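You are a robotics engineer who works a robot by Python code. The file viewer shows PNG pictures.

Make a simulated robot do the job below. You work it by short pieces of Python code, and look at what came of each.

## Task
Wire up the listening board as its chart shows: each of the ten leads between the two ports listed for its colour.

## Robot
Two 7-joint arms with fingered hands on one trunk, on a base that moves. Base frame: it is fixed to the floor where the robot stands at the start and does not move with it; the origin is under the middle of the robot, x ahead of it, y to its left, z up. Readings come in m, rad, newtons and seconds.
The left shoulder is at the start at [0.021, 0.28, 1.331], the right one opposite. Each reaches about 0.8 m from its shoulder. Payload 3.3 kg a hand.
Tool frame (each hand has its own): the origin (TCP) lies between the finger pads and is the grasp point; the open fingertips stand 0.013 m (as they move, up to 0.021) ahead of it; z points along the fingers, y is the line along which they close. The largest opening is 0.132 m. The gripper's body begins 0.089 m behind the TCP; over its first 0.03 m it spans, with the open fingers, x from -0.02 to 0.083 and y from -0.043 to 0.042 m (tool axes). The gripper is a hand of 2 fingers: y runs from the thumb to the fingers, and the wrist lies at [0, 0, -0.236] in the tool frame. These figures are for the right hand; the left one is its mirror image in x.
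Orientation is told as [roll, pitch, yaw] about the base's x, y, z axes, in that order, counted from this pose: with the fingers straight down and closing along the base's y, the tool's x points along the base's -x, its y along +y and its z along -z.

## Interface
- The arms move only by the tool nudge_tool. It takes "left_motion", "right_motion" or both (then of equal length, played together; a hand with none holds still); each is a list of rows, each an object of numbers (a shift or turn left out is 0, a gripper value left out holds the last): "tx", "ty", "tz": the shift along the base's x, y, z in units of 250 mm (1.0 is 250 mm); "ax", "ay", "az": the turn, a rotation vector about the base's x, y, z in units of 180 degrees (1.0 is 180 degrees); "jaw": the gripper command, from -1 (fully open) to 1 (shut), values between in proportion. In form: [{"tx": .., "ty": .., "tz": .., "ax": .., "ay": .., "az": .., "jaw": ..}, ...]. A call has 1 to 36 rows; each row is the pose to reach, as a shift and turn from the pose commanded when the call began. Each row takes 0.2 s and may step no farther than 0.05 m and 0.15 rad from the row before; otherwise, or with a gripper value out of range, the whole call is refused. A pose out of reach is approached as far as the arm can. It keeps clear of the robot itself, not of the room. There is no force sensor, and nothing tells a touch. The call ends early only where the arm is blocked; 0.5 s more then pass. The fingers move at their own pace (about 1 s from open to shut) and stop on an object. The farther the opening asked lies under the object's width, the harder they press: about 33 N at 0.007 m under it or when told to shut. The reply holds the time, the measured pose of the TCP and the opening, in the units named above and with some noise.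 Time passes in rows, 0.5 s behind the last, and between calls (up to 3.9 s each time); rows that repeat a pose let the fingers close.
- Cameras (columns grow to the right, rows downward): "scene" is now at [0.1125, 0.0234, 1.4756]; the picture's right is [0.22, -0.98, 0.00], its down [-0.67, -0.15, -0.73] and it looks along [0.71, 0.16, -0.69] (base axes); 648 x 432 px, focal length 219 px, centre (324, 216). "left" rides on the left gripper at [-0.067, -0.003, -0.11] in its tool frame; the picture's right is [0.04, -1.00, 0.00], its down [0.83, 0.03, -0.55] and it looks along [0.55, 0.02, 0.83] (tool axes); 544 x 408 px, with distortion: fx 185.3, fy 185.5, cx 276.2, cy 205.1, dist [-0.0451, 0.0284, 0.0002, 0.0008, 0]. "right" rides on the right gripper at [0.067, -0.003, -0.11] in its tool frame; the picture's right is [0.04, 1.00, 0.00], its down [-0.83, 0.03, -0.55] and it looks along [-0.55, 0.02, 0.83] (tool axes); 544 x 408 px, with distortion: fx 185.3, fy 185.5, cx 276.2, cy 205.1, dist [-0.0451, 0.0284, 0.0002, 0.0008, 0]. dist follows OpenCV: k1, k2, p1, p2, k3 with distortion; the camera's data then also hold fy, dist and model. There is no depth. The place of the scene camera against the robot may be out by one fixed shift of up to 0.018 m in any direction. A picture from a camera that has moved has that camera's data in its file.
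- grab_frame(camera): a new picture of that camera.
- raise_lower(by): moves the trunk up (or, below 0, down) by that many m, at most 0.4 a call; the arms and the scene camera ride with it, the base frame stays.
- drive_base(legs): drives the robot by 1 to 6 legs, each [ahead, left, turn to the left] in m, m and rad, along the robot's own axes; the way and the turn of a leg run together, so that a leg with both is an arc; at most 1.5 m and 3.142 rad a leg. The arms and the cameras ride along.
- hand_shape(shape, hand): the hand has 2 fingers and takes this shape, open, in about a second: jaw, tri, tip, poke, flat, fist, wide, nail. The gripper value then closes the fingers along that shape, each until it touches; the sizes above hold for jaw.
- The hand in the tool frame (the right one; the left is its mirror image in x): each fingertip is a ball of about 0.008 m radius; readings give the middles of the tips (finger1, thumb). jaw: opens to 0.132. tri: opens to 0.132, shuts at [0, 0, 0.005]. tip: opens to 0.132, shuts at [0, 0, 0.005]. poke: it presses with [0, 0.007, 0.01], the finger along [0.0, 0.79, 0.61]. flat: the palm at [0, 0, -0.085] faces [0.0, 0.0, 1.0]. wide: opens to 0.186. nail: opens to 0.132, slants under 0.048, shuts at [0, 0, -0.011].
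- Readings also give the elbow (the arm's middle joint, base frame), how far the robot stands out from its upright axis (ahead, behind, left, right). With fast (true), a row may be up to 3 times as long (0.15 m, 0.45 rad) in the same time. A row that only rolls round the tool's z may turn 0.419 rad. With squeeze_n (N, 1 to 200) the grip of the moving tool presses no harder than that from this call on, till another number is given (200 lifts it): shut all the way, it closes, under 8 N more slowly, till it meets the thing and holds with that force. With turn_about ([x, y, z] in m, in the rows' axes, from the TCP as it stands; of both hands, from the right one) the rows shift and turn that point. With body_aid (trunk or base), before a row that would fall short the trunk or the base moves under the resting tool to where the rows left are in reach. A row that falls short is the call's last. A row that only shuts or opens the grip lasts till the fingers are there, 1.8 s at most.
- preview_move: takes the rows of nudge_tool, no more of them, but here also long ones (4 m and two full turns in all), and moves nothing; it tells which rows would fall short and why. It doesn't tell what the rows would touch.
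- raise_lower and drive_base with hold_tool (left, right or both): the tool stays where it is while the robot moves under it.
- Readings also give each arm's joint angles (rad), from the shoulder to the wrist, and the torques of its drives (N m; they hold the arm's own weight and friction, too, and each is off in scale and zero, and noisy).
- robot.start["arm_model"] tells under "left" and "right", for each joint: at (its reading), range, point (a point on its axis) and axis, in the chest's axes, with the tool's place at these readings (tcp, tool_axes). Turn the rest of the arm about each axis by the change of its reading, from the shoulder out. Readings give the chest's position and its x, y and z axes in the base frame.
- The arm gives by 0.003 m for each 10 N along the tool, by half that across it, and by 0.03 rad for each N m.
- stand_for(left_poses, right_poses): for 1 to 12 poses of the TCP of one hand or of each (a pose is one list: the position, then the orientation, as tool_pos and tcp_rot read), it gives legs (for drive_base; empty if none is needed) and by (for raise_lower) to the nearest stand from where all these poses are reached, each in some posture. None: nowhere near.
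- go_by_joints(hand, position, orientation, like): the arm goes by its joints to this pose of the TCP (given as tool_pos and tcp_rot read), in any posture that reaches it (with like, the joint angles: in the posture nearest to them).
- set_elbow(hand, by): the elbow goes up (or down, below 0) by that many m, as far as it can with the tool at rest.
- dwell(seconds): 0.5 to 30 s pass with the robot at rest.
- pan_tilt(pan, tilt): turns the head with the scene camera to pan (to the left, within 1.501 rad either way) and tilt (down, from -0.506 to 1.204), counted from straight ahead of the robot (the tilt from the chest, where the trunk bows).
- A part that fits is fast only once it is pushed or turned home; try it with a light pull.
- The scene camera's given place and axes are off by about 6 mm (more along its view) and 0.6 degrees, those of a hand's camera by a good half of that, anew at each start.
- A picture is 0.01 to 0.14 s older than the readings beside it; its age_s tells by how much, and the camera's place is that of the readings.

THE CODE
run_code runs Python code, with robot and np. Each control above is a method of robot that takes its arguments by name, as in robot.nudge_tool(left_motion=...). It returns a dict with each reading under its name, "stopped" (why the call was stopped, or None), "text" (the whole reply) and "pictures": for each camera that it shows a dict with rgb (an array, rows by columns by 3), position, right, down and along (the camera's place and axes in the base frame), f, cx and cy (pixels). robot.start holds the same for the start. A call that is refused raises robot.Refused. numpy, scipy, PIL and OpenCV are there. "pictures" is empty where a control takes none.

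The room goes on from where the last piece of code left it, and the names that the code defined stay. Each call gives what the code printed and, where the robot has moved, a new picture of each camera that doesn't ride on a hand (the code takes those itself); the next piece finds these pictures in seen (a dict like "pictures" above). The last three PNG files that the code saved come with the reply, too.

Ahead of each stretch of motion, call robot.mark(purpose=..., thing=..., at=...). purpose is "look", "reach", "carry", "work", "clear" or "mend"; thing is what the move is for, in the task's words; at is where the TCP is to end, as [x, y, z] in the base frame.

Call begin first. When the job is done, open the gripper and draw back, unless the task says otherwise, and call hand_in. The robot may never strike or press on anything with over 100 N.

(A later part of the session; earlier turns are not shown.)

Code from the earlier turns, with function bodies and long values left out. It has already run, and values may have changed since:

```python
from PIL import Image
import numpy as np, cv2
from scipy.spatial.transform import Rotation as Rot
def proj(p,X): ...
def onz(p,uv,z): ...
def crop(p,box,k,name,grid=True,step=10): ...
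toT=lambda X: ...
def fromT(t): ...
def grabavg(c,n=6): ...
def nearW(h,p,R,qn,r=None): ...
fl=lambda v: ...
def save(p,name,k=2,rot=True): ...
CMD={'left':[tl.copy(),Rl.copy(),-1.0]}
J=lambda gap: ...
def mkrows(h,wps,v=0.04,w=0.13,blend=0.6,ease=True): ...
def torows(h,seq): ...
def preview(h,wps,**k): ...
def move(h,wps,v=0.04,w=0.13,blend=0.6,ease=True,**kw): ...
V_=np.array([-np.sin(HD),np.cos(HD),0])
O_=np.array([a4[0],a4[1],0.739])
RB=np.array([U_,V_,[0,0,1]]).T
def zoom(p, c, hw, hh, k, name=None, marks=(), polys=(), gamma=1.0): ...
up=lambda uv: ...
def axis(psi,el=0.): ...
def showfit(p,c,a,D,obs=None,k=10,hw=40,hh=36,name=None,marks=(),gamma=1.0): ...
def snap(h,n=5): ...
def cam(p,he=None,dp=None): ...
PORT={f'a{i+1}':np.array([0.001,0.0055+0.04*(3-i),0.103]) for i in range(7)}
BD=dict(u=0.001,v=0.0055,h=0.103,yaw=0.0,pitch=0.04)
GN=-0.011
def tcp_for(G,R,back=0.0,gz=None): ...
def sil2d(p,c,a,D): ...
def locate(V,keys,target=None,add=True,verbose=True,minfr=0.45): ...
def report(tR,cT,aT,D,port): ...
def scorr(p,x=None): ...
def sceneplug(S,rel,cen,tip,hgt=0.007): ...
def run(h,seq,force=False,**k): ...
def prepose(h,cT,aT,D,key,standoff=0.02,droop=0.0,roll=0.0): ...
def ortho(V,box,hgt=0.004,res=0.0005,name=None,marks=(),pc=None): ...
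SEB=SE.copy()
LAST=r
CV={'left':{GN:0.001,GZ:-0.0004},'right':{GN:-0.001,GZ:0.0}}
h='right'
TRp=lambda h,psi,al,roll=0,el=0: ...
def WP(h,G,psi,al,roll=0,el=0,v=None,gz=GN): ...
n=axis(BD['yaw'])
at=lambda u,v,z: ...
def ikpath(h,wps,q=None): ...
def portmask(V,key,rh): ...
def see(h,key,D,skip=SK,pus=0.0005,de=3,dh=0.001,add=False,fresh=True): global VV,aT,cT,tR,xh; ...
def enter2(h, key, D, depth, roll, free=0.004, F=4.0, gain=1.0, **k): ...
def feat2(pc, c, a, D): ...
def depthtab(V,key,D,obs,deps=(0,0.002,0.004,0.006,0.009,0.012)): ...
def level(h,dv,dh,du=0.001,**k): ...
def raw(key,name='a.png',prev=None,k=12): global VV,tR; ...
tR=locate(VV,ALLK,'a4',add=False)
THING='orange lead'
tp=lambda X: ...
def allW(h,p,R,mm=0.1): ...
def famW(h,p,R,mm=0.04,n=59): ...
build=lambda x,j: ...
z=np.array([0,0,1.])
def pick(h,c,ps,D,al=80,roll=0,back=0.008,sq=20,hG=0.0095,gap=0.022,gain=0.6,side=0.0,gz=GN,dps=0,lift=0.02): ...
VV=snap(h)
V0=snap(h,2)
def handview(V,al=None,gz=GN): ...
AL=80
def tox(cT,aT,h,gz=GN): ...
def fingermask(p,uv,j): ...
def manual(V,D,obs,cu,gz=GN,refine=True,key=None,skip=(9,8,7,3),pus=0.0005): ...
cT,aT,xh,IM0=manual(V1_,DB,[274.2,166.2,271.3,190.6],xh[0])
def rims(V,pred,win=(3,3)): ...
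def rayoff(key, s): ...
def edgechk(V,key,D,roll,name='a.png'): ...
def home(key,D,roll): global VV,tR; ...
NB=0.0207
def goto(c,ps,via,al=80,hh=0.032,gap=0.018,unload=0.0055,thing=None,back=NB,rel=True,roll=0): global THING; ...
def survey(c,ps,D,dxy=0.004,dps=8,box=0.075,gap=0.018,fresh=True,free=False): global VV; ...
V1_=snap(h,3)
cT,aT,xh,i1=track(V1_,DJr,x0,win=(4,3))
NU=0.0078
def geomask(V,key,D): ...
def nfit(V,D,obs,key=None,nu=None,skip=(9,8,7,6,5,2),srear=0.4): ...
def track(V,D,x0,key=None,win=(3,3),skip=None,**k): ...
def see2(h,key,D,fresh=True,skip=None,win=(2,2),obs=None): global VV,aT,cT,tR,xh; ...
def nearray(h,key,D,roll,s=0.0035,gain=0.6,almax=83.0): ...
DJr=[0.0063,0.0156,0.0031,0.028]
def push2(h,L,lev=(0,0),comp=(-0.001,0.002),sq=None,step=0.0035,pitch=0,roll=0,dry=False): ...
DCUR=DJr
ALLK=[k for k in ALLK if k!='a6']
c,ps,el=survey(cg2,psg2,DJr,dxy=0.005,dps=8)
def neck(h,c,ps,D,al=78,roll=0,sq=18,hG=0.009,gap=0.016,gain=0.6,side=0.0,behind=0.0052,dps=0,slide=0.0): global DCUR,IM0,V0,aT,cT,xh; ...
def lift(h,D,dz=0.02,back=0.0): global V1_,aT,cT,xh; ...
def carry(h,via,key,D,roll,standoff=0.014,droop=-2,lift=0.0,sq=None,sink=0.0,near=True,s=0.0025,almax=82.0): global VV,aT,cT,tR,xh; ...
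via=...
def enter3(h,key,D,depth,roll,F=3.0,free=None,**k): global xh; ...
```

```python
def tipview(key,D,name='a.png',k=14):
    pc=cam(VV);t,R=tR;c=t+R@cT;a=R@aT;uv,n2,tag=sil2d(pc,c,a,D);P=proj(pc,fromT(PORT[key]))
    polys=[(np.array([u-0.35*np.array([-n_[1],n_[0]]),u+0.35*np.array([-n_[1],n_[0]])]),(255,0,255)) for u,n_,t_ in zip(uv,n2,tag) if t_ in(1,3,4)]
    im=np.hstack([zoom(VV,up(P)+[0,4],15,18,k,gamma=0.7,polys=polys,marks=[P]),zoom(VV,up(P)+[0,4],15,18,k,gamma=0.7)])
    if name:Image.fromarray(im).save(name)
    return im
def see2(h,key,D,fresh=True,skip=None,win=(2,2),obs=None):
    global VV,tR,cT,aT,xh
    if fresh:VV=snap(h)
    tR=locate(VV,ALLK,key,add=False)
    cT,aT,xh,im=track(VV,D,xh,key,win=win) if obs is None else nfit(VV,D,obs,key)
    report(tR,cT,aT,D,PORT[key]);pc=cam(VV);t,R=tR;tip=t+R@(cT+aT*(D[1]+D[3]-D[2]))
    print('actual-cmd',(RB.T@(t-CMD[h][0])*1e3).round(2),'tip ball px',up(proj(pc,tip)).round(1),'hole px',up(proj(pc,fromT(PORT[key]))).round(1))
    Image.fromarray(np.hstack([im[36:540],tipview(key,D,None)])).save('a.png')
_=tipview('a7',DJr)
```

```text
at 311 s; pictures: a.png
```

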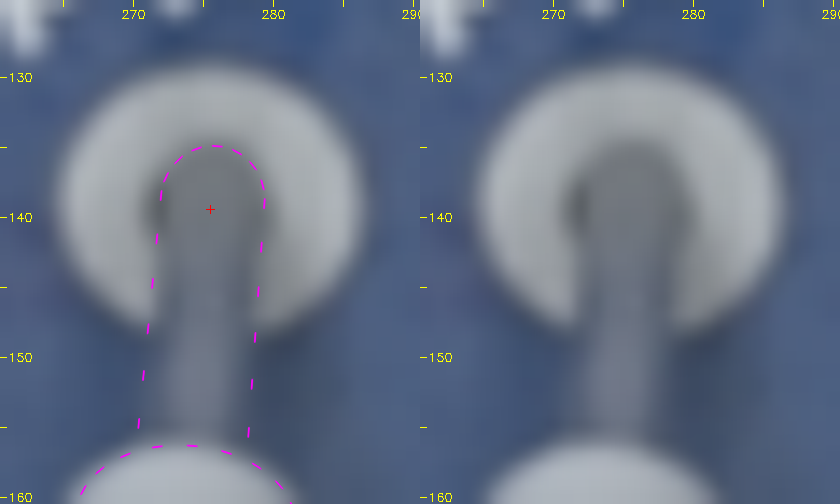

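```python
print(LAST['right_joint torques'])
r=enter3(h,'a7',DJr,0.012,20)
see2(h,'a7',DJr,win=(3,3))
```

```text
[7.27, 12.44, 3.61, -0.36, 0.29, 0.41, -0.1]
t=313.9 rows=11 T=[-0.0543 -0.1125  0.0973] err(mm)=[-1.2  1.  -0.3] rot=[ 0.002  0.006 -0.003] gap=0.0002 q=[1.101, 1.401, -1.522, 0.749, -1.014, 0.576, 0.143]
[9.95, 10.66, 4.08, -1.02, 0.86, 0.37, -0.17]
  a7 fr=0.80 d=[ 1.26 -0.86];
neck v,h [-0.84 -3.88] yaw,el [-2.31  2.63] rms 0.1 rims [273.7 162.8 271.1 190.9] seen [273.7 162.9 270.9 190.8]
tip-port mm (u,v,h) [10.63 -0.09  1.25] yaw,el [0.05 0.36] tilt 69.0
actual-cmd [-0.3  -0.79  0.04] tip ball px [275.3 151. ] hole px [275.  157.1]
at 314 s; pictures: scene, a.png
```

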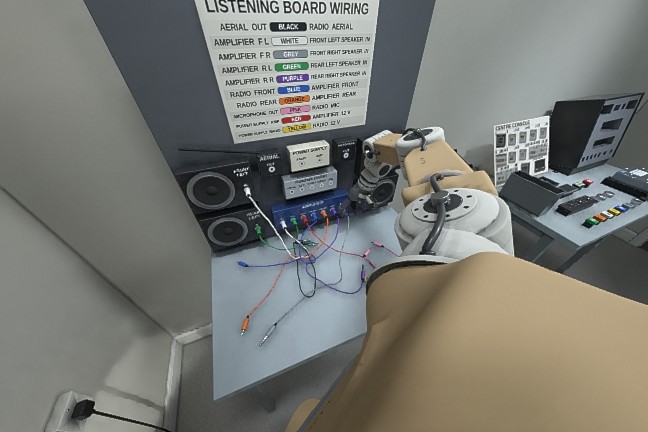

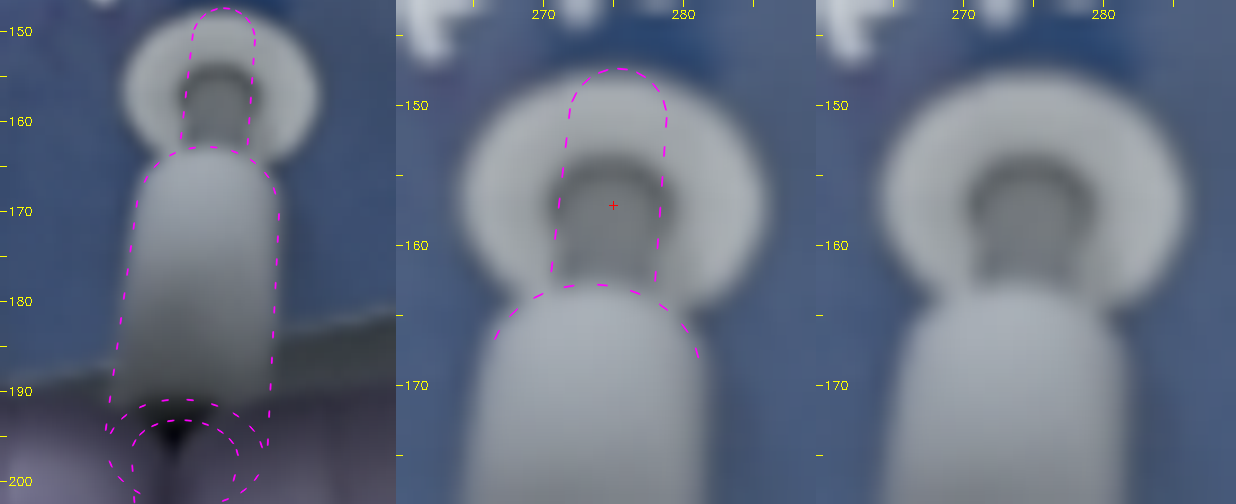

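```python
r=push2(h,0.0225,pitch=8,roll=20,sq=24)
home('a7',DJr,20)
S=grabavg('scene',10);Sc=scorr(S,SEB);crop(S,(225,205,390,360),6,'s.png');
```

```text
t=316.7 rows=7 T=[-0.036  -0.1132  0.0989] err(mm)=[-6.3  1.  -0.7] rot=[ 0.002  0.014 -0.001] gap=0.0002 q=[0.925, 1.513, -1.442, 0.991, -0.71, 0.492, 0.375]
[13.16, 17.13, 8.88, -3.39, 3.71, -2.08, -0.06]
  r4 fr=0.65 d=[1.78 0.78];  a7 fr=0.68 d=[1.23 0.46];
actual-cmd [-6.02 -0.28 -1.88]
home pred [273.02 168.43 270.57 191.82] seen [168.1 191.5] gap mm by front, rear rim [-0.5 -0.3]
at 317 s; pictures: scene, a.png, s.png
```

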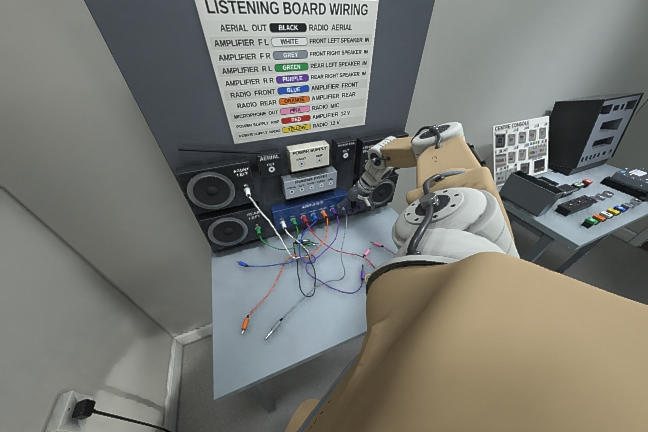

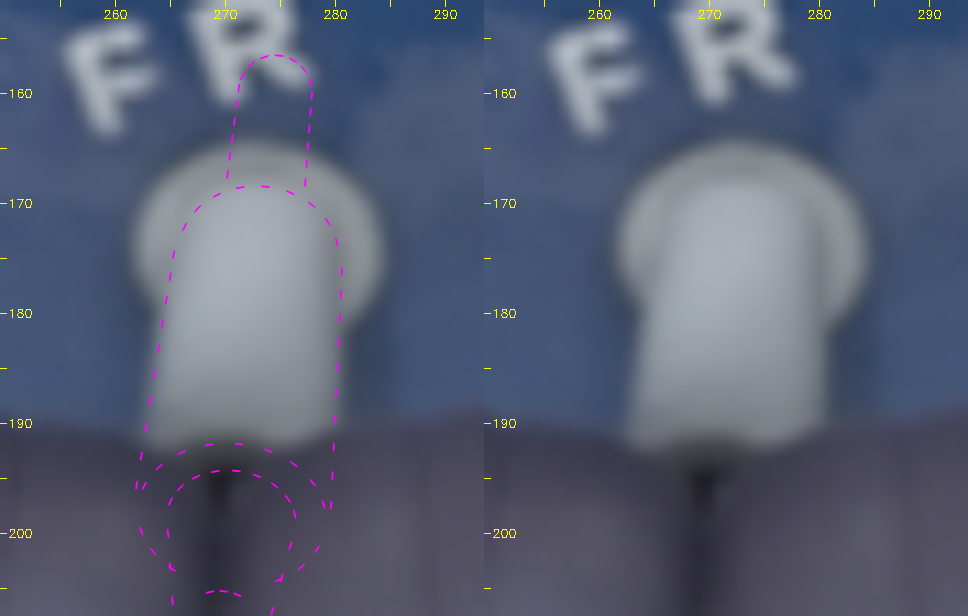

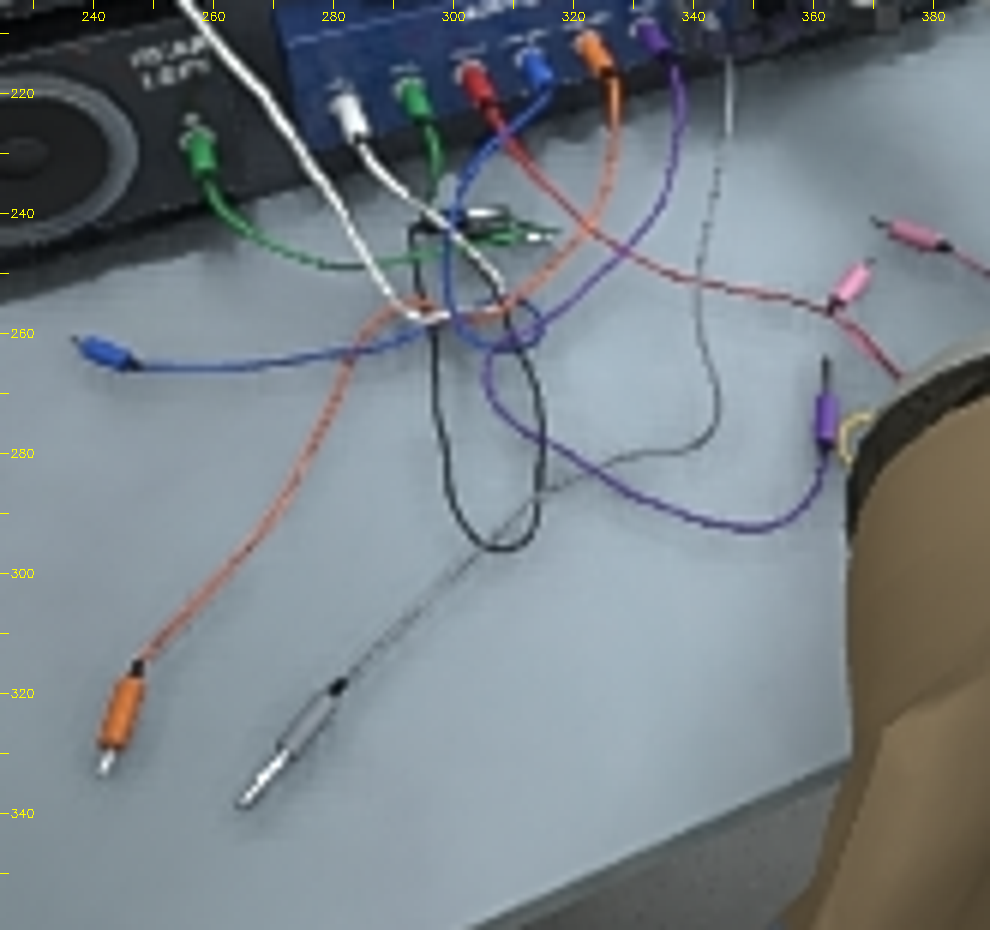

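```python
ALLK=[k for k in ALLK if k!='a7']
cp2,psp2=sceneplug(Sc,(362.2,279),(362.2,274),(362.2,264));cg1,psg1=sceneplug(Sc,(280.8,319),(276,325.3),(264.7,338.5))
r=goto(cp2,psp2,[WP(h,(-0.17,-0.10,0.13),-12,75,8)],al=76,thing='purple lead')
c,ps,el=survey(cp2,psp2,DJr,dxy=0.005,dps=8)
```

```text
scene plug [-0.2548 -0.0842  0.007 ] -28.8 len 0.062
scene plug [-0.3162  0.2279  0.007 ] 124.2 len 0.0639
[-0.167 -0.099  0.119] [ 0.95  1.89 -1.51  1.96 -0.73 -0.17  0.98] margin 0.55 elbow [-0.38 -0.23  0.52]
[-0.27  -0.075  0.021] [ 0.67  1.58 -1.59  2.12 -0.7  -0.67  1.54] margin 0.39 elbow [-0.33 -0.19  0.46]
every row is in reach
t=321.2 rows=16 T=[-0.2699 -0.0743  0.0202] err(mm)=[ 0.2  0.4 -1.1] rot=[ 0.002 -0.002  0.005] gap=0.019 q=[0.833, 1.583, -1.778, 2.128, -0.667, -0.686, 1.525]
plug [-0.2578 -0.0827  0.0074] psi,el [-28.8  -2.3] [] rms 0.17 score 25.0
at 321 s; pictures: scene, a.png, b.png
```

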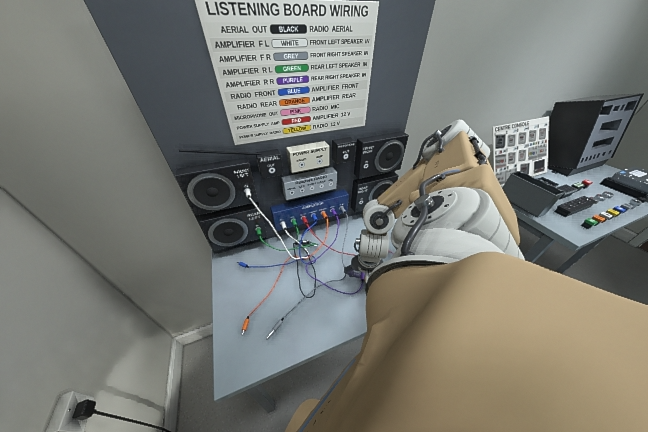

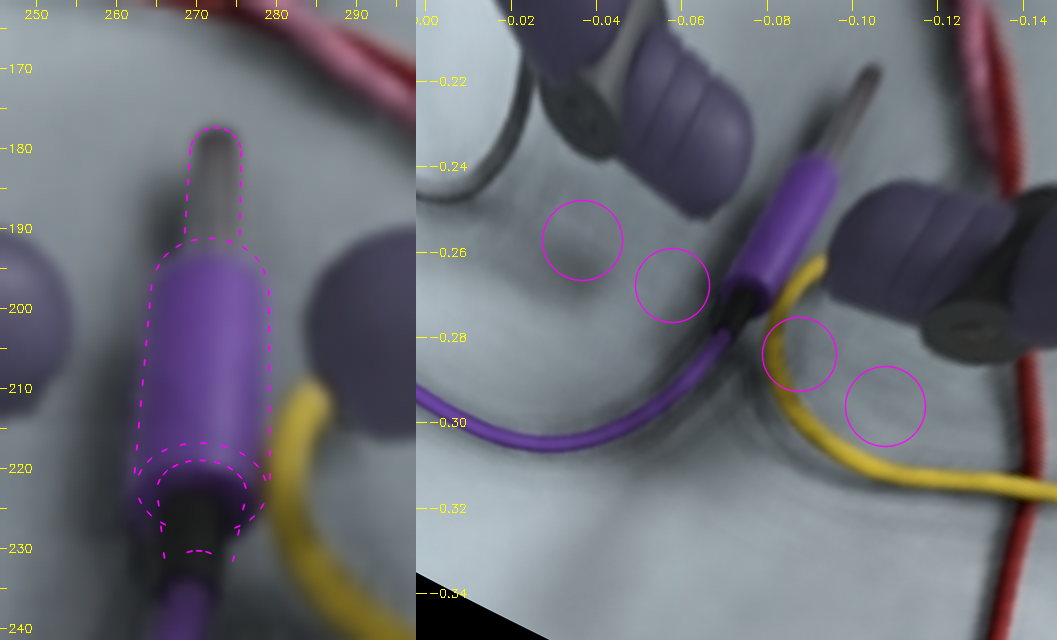

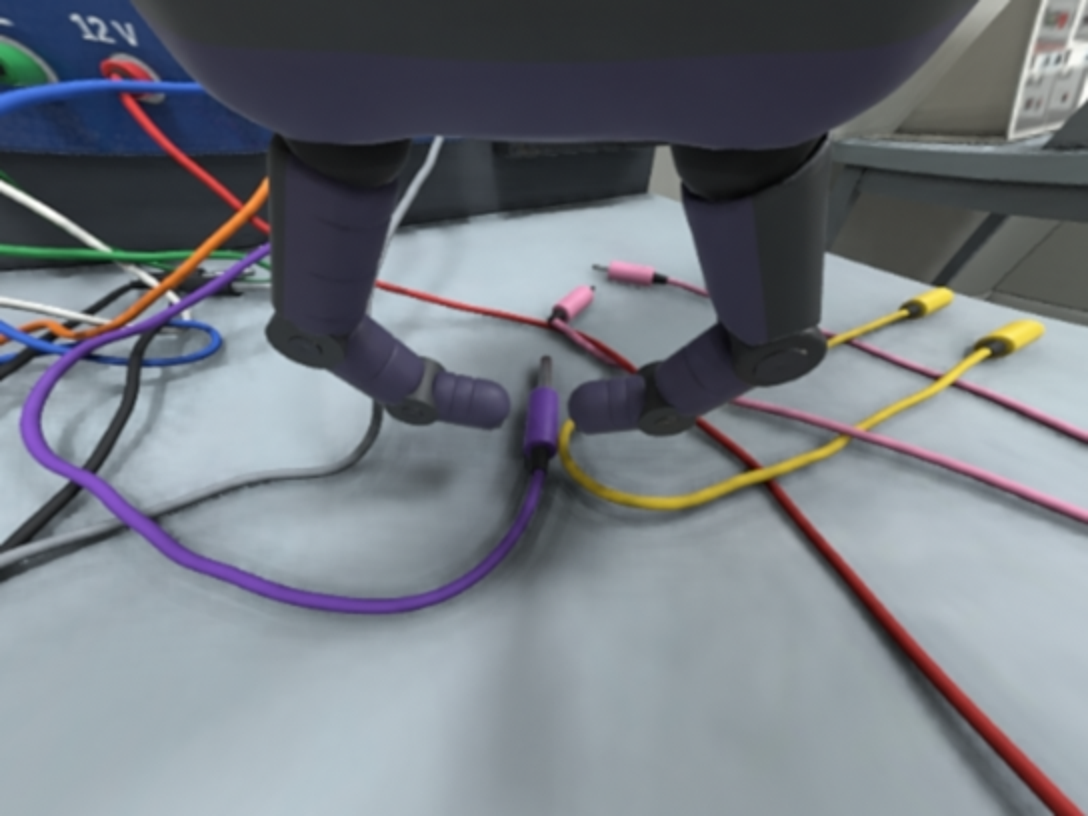

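```python
def tipstroke(h,pts,psi,al,roll,side,then,gap=0.08,htip=0.011,step=0.007,purpose='work',dry=False):
    R=TRp(h,psi,al,roll);tipT=np.array([0.001,side*(gap/2+0.0072),0.005]);j=J(gap);at=lambda u,v,hh:(fromT([u,v,hh])-R@tipT,R,j)
    pts=np.array(pts,float);seq=mkrows(h,[at(*pts[0],0.028)+(0.02,)],ease=False)
    seq+=[seq[-1]]*max(0,4-len(seq))+[at(*pts[0],0.019),at(*pts[0],0.013)]
    for A,B in zip(pts[:-1],pts[1:]):
        m=int(np.ceil(np.linalg.norm(B-A)/step));seq+=[at(*(A+(B-A)*s),htip) for s in np.linspace(0,1,m+1)[1:]]
    d=(pts[-1]-pts[-2]);d/=np.linalg.norm(d);end=seq[-1][0];seq+=[at(*(pts[-1]-0.003*d),0.018),at(*(pts[-1]-0.005*d),0.028)]
    keep=CMD[h];CMD[h]=[seq[-1][0],R,j];seq+=mkrows(h,then,v=0.02,ease=False);CMD[h]=keep
    ikpath(h,[at(*pts[0],htip),at(*pts[-1],htip)]+list(then))
    pv=robot.preview_move(**{h+'_motion':torows(h,seq[:36])});assert 'every row' in pv['text'],pv['text']
    if dry:return
    robot.mark(purpose=purpose,thing=THING,at=fl(end));return run(h,seq)
w2=WP(h,(-0.30,-0.06,0.034),-30,76)
r=tipstroke(h,[(-0.284,-0.046),(-0.331,-0.040)],-25,76,-8,+1,[(w2[0],w2[1],J(0.018))])
VV=snap(h);save(VV,'b.png',2);ortho(VV,(-0.37,-0.21,-0.15,0.01),hgt=0.005,res=0.00025,name='a.png');
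```

```text
[-0.304 -0.088  0.023] [ 0.84  1.5  -1.77  2.18 -0.94 -0.76  1.69] margin 0.33 elbow [-0.31 -0.18  0.45]
[-0.351 -0.082  0.023] [ 0.79  1.44 -1.84  2.3  -0.97 -0.92  1.86] margin 0.21 elbow [-0.31 -0.17  0.43]
[-0.298 -0.061  0.023] [ 0.92  1.54 -1.89  2.22 -0.73 -0.79  1.67] margin 0.3 elbow [-0.32 -0.19  0.46]
t=325.2 rows=18 T=[-0.2963 -0.06    0.0224] err(mm)=[ 1.4  1.3 -0.9] rot=[-0.001  0.004  0.001] gap=0.0293 q=[0.777, 1.539, -1.74, 2.213, -0.735, -0.784, 1.663]
at 325 s; pictures: scene, b.png, a.png
```

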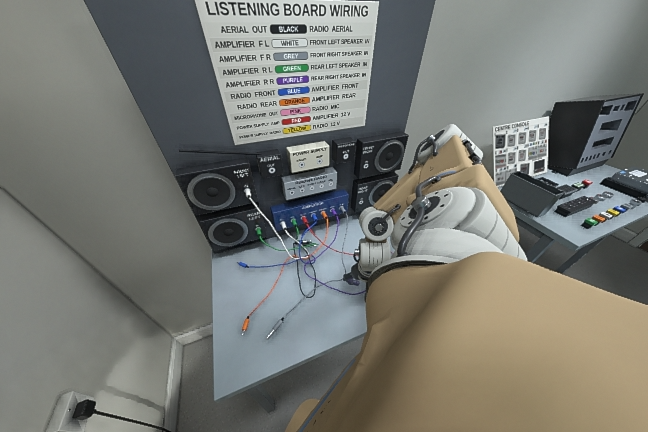

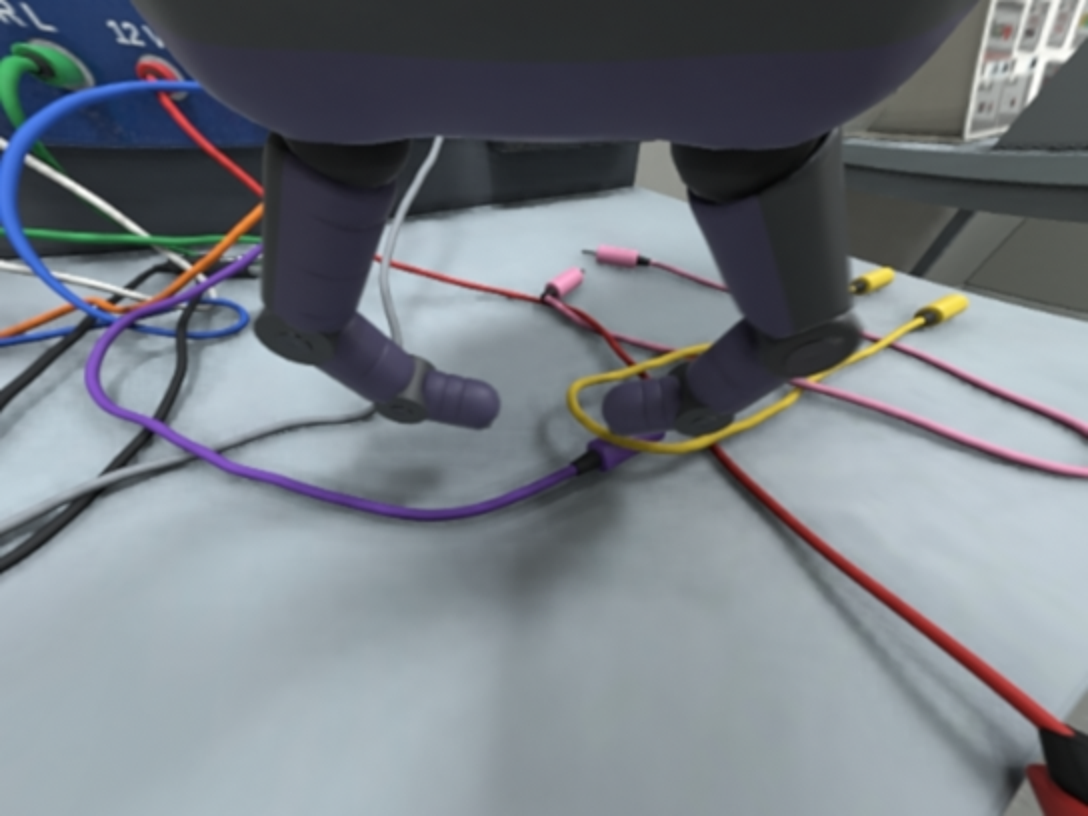

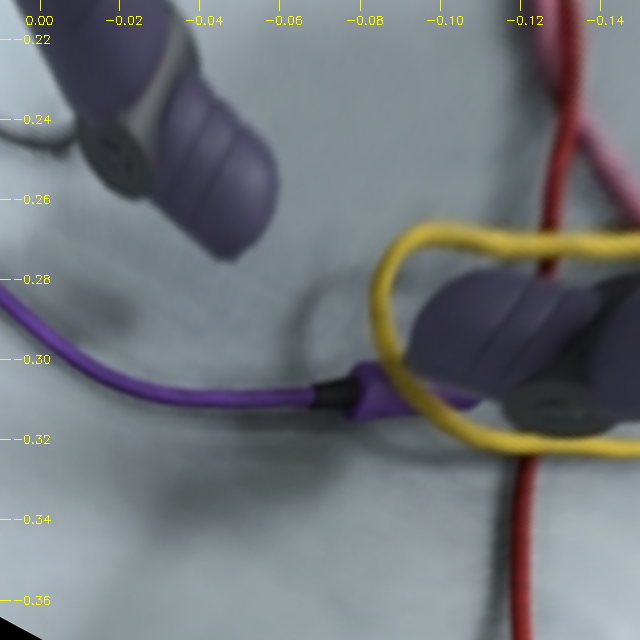

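```python
VV=snap(h,8);zoom(VV,(335,205),80,50,8,'a.png',gamma=0.7);print(LAST['right_fingertips'],VV.get('age_s'))
```

```text
[[0.0002, 0.0217, -0.0114], [0.0001, -0.029, -0.0113]] 0.053
at 326 s; pictures: a.png
```

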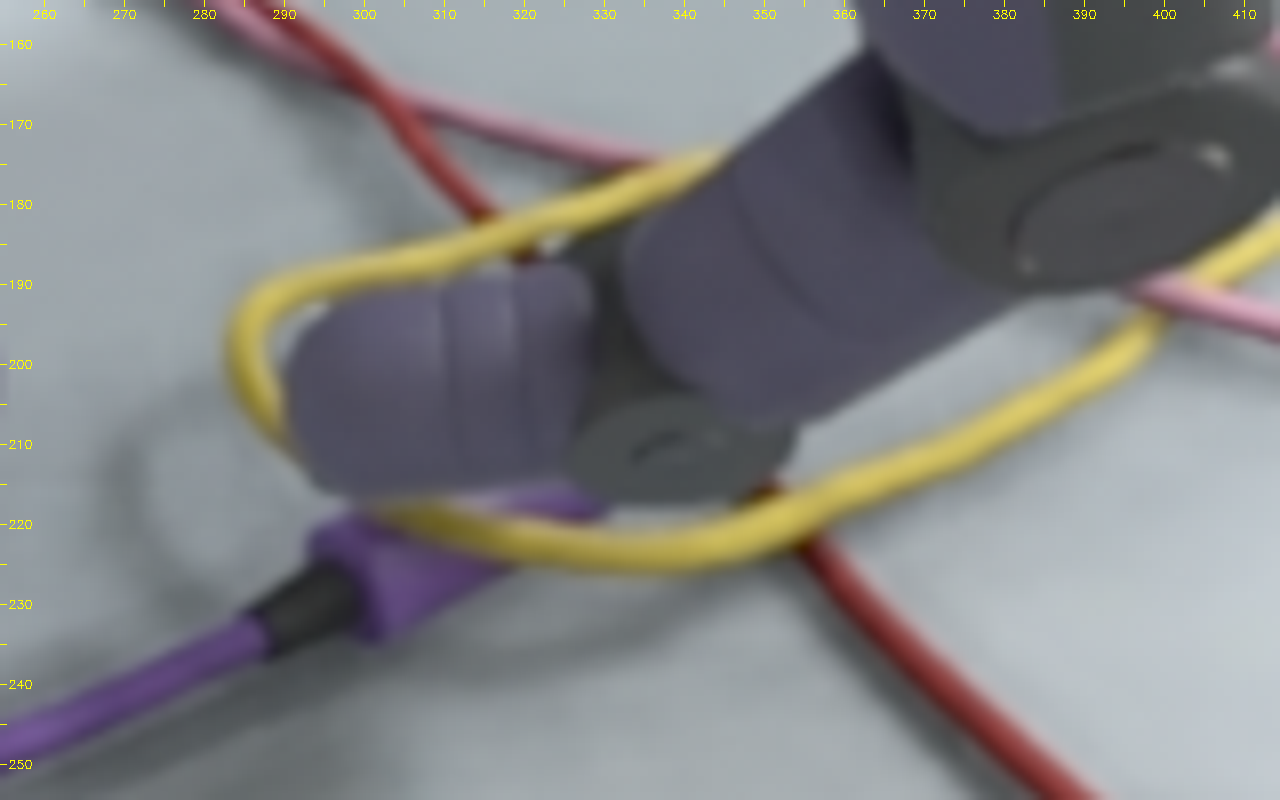

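```python
pc=cam(VV);A_=toT(onz(pc,up((286.5,234.5)),O_[2]+0.0068));B_=toT(onz(pc,up((297.8,227.5)),O_[2]+0.0068));A0=toT(onz(pc,up((260,246.7)),O_[2]+0.005));print(A0,A_,B_)
ps=-90;c=B_+0.0156*(RB.T@axis(np.radians(ps)))
for al in(76,80,84):
    p,R,_=WP(h,(B_[0],B_[1]+0.005,0.009),ps,al);print(al,nearW(h,p,R,np.array(LAST['right_joint angles'])))
    p,R,_=WP(h,(B_[0],B_[1]+0.06,0.03),ps+15,al);print(al,nearW(h,p,R,np.array(LAST['right_joint angles'])))
```

```text
[-0.3099 -0.0459  0.005 ] [-0.3104 -0.0667  0.0068] [-0.3088 -0.0777  0.0068]
76 (array([ 0.7578,  1.3821, -1.6104,  2.0021, -1.06  , -0.5459,  2.8354]), np.float64(0.16655671179147546), array([-0.3009, -0.1581,  0.4254]))
76 (array([ 1.118 ,  1.2251, -1.9017,  2.1252, -1.22  , -0.5928,  2.9153]), np.float64(0.08662415939528767), array([-0.2719, -0.1127,  0.4226]))
80 (array([ 0.7262,  1.4505, -1.6166,  2.0162, -0.92  , -0.5108,  2.7303]), np.float64(0.2717027315017475), array([-0.3089, -0.1714,  0.4383]))
80 (array([ 0.9864,  1.3206, -1.748 ,  2.1319, -1.14  , -0.5778,  2.7699]), np.float64(0.23211481518561872), array([-0.2861, -0.1383,  0.4267]))
84 (array([ 0.8204,  1.5099, -1.765 ,  2.0214, -0.77  , -0.4602,  2.6341]), np.float64(0.3678684380373092), array([-0.3153, -0.1811,  0.4515]))
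84 (array([ 0.8717,  1.4005, -1.6386,  2.1322, -1.03  , -0.539 ,  2.6346]), np.float64(0.36738964820077413), array([-0.2983, -0.1578,  0.4348]))
at 326 s; pictures: none, as the robot has not moved
```

```python
ps=-86;c=np.array([-0.3085,-0.0925,0.007])
r=goto(c,ps,[],al=81,hh=0.03,back=NB+0.022,rel=False)
c,ps,el=survey(c,ps,DJr,dxy=0.003,dps=8)
```

```text
[-0.31  -0.052  0.019] [ 0.8   1.45 -1.59  2.11 -1.04 -0.53  2.78] margin 0.22 elbow [-0.31 -0.17  0.44]
every row is in reach
t=328.2 rows=10 T=[-0.3115 -0.0534  0.0197] err(mm)=[-1.1 -1.8  0.6] rot=[-0.     0.004 -0.002] gap=0.0182 q=[0.817, 1.457, -1.616, 2.121, -1.037, -0.522, 2.777]
plug [-0.3081 -0.0938  0.0072] psi,el [-85.6   1.6] [] rms 0.11 score 25.2
at 328 s; pictures: scene, a.png, b.png
```

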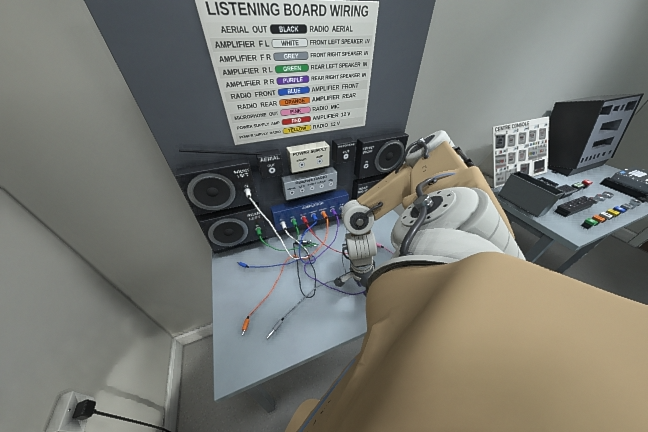

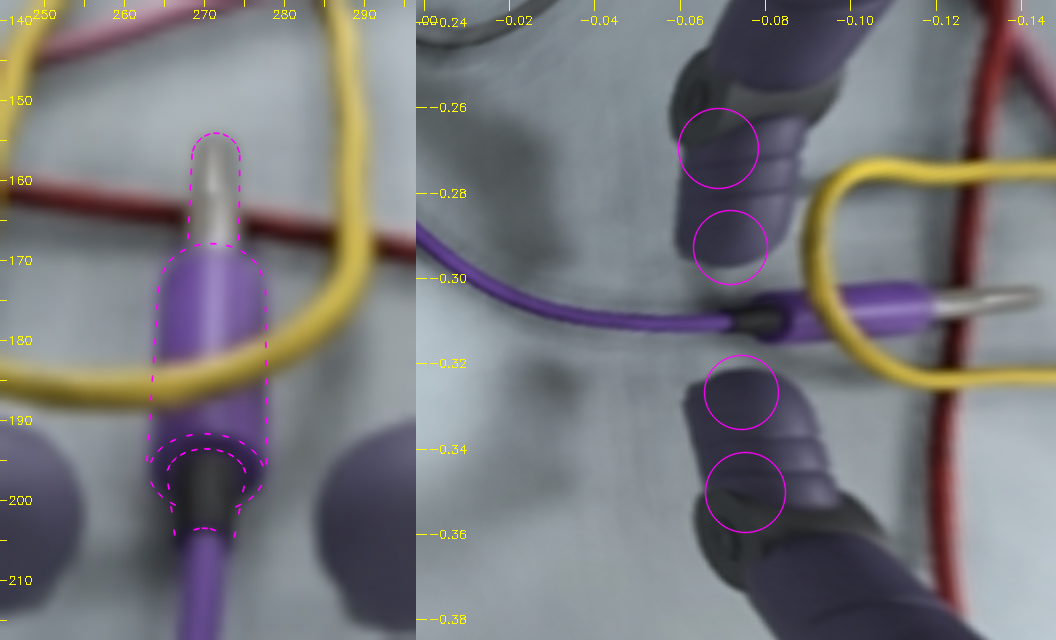

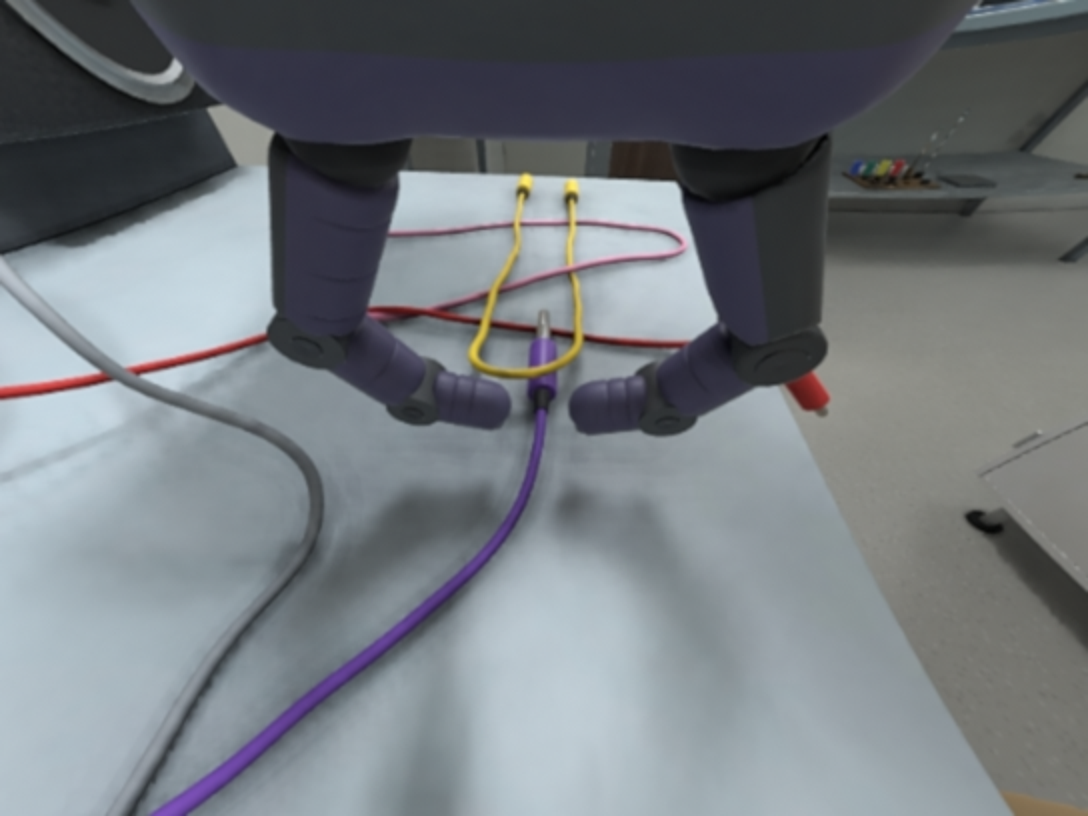

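```python
c,ps,el=survey(c,ps,DJr)
S=grabavg('scene',6)
Image.fromarray(np.clip(S['rgb'],0,255).astype(np.uint8)).resize((1296,864),Image.BICUBIC).save('c.png')
```

```text
plug [-0.3077 -0.099   0.0079] psi,el [-85.5  -4.2] [] rms 0.22 score 33.0
at 328 s; pictures: a.png, b.png, c.png
```

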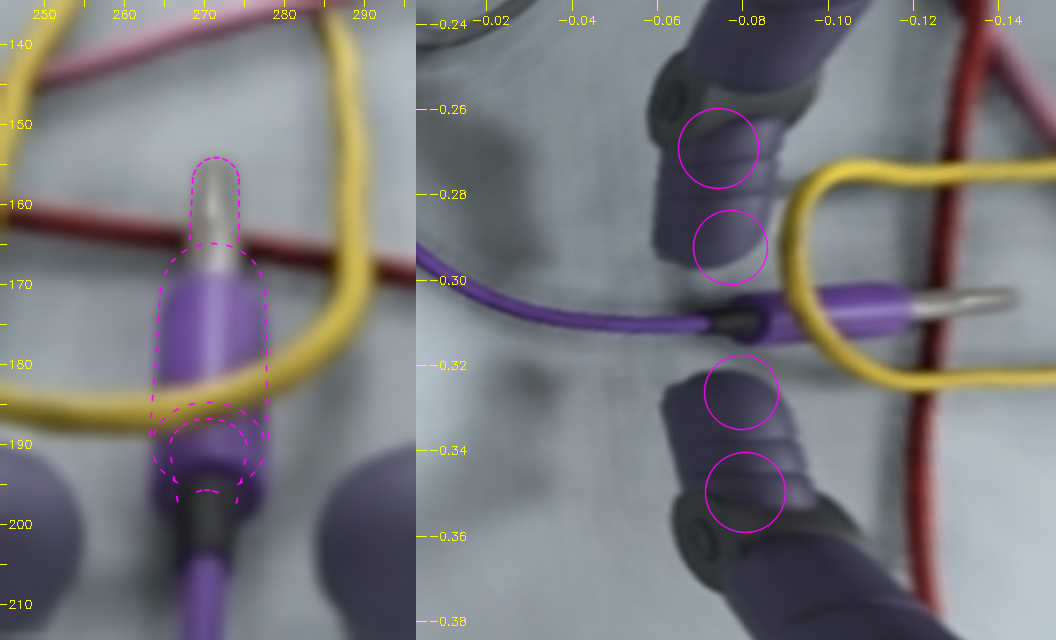

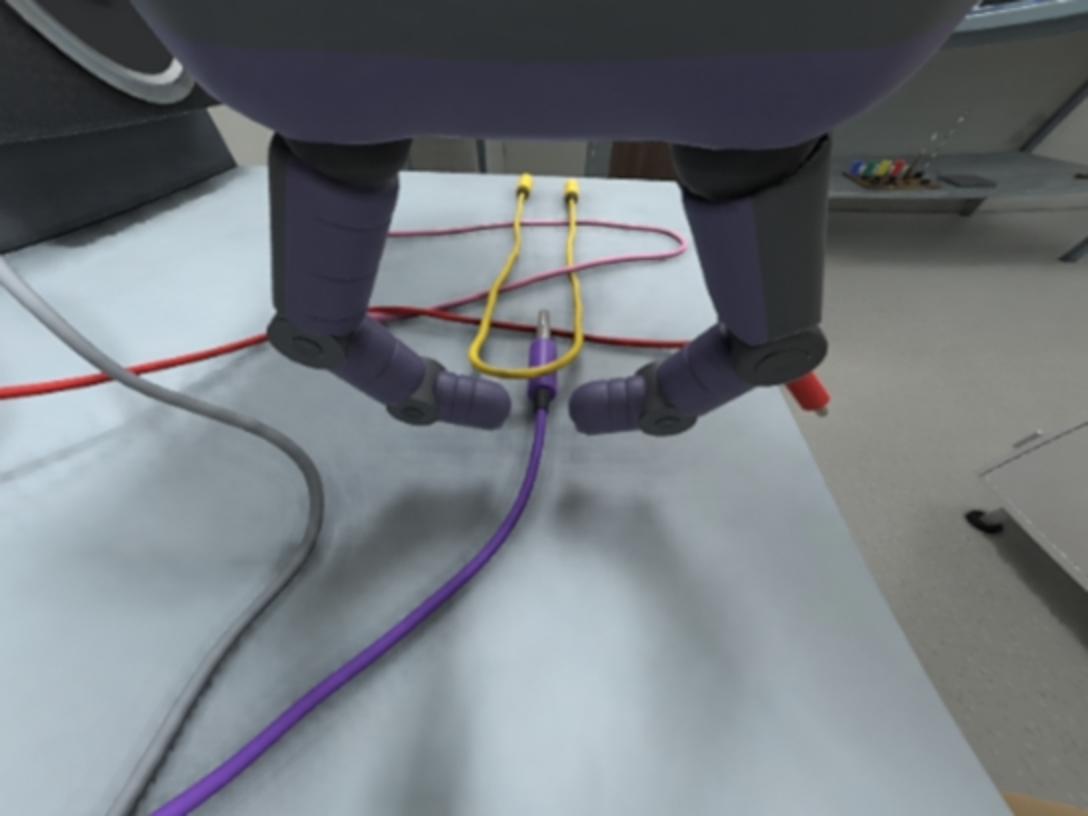

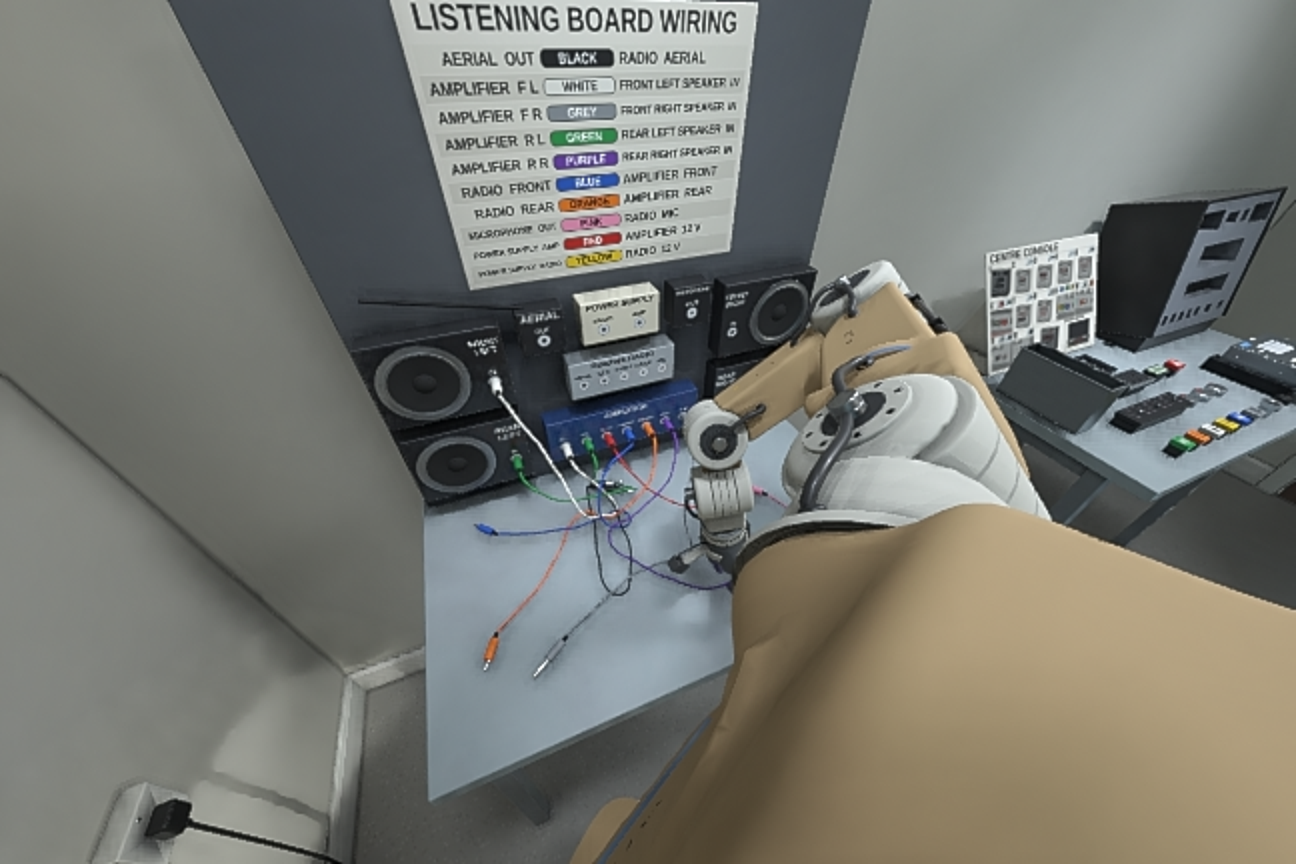

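```python
pc=cam(VV);ims=[]
for v0 in(-0.0938,-0.0925):
    ims.append(showfit(pc,fromT([-0.3081,v0,0.0072]),axis(np.radians(-85.6),np.radians(1)),DJr,name=None,hw=18,hh=34,k=10,gamma=0.7))
ims.append(zoom(VV,(271,181),18,34,10,gamma=0.6))
Image.fromarray(np.hstack(ims)).save('a.png')
```

```text
at 328 s; pictures: a.png
```

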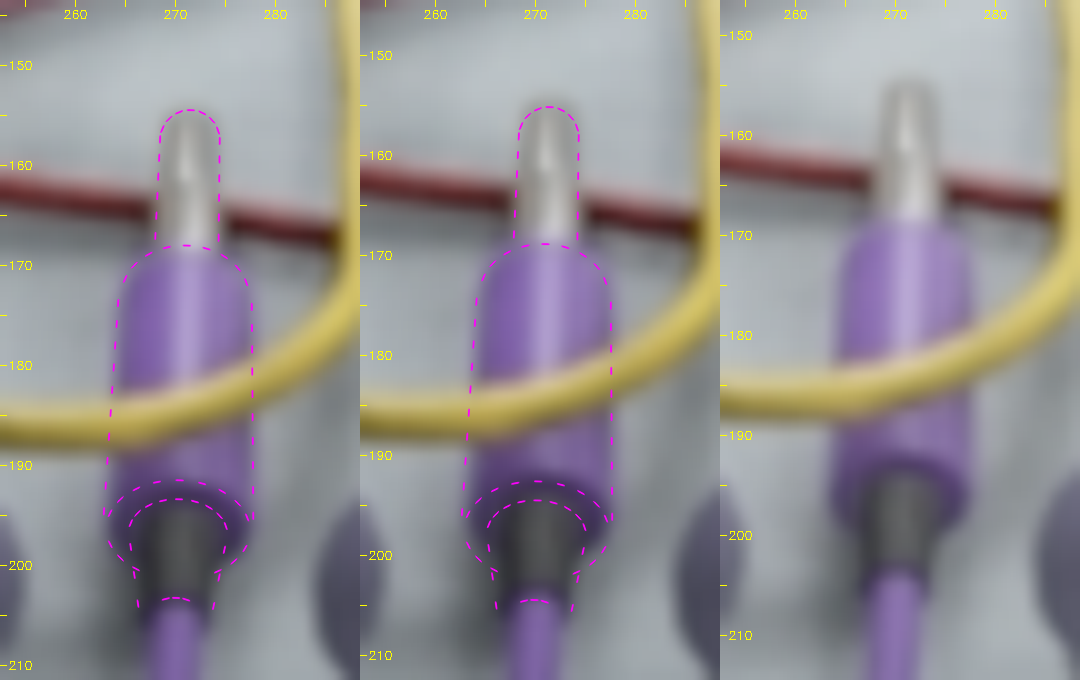

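```python
c=np.array([-0.3081,-0.0927,0.0072]);ps=-85.6
a_=RB.T@axis(np.radians(ps))
G=c-(DJr[1]+0.0052)*a_
ikpath(h,[WP(h,[G[0],G[1]+0.015,0.009],ps,81),WP(h,[G[0],G[1],0.009],ps,81),WP(h,[G[0]-0.004,G[1]+0.055,0.02],ps,81)])
r=neck(h,c,ps,DJr,al=81,slide=0.013,behind=0.0054)
print(r['stopped'],r[h+'_opening'] if h+'_opening' in r else [k for k in r])
Image.fromarray(np.hstack([IM0[:576],zoom(V0,(271,195),34,32,9,gamma=0.7)])).save('a.png')
```

```text
[-0.31  -0.059 -0.002] [ 0.76  1.42 -1.63  2.04 -0.93 -0.53  2.69] margin 0.31 elbow [-0.31 -0.17  0.43]
[-0.31  -0.074 -0.002] [ 0.74  1.47 -1.66  2.03 -0.87 -0.52  2.63] margin 0.37 elbow [-0.31 -0.17  0.44]
[-0.314 -0.019  0.009] [ 0.84  1.32 -1.61  2.09 -1.12 -0.56  2.89] margin 0.11 elbow [-0.29 -0.14  0.42]
t=330.8 rows=9 T=[-0.309  -0.0718 -0.001 ] err(mm)=[-0.7  0.5  0.9] rot=[-0.     0.005  0.002] gap=0.0025 q=[0.747, 1.468, -1.651, 2.032, -0.883, -0.513, 2.635]
[4.21, 10.62, 2.57, 1.64, -0.02, 0.04, -0.15]
neck v,h [-0.95 -2.71] yaw,el [-1.24  2.51] rms 0.14 rims [273.2 161.6 271.3 189.6] seen [272.3 162.  271.3 189.6]
None ['stopped', 'text', 'clock', 'left_tool_pos', 'left_tcp_rot', 'left_finger_gap', 'left_shape', 'left_fingertips', 'left_joint angles', 'left_joint torques', 'left_elbow', 'right_tool_pos', 'right_tcp_rot', 'right_finger_gap', 'right_shape', 'right_fingertips', 'right_joint angles', 'right_joint torques', 'right_elbow', "right joints allow a turn about the tool's z of", 'trunk travel left (down, up)', 'robot x, y, heading', 'stands out', 'chest position', 'chest axes', 'head pan, tilt', 'pictures']
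at 331 s; pictures: scene, a.png
```

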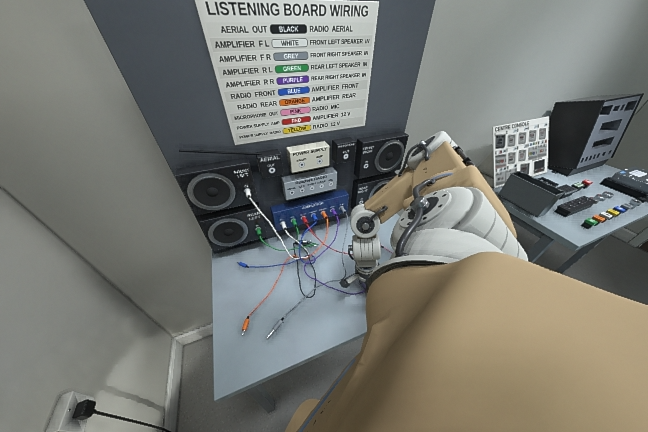

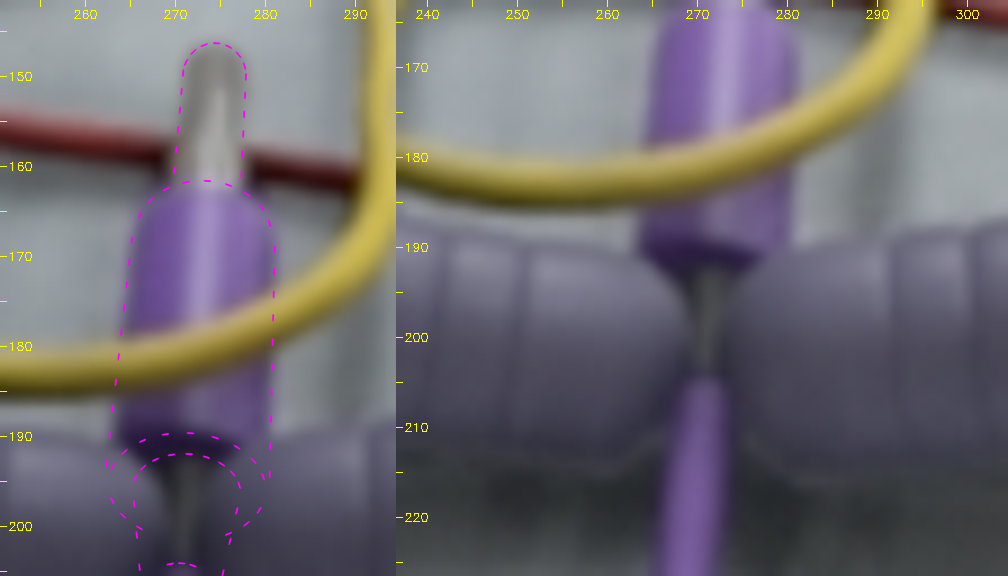

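```python
p0,R0g,_=CMD[h];aw=R0g@aT;aw[2]=0;aw/=np.linalg.norm(aw)
seq=[(p0+dz*z-b*aw,R0g,1.0) for dz,b in[(0.003,0.002),(0.005,0.012),(0.007,0.026),(0.009,0.040),(0.011,0.051),(0.013,0.057)]]
robot.mark(purpose='carry',thing=THING,at=fl(seq[-1][0]))
r=run(h,seq);V1_=snap(h,3)
cT,aT,xh,i1=track(V1_,DJr,xh,win=(4,3));Image.fromarray(np.hstack([IM0,i1])).save('a.png');save(V1_,'b.png',2)
```

```text
t=332.7 rows=6 T=[-0.3112 -0.015   0.0119] err(mm)=[0.2 0.4 0.8] rot=[-0.     0.005  0.002] gap=0.0013 q=[0.949, 1.321, -1.705, 2.108, -1.129, -0.534, 2.92]
neck v,h [-1.17 -2.62] yaw,el [-1.61  5.19] rms 0.2 rims [273.7 160.2 271.6 189.8] seen [273.2 160.  271.3 189.9]
at 333 s; pictures: scene, a.png, b.png
```

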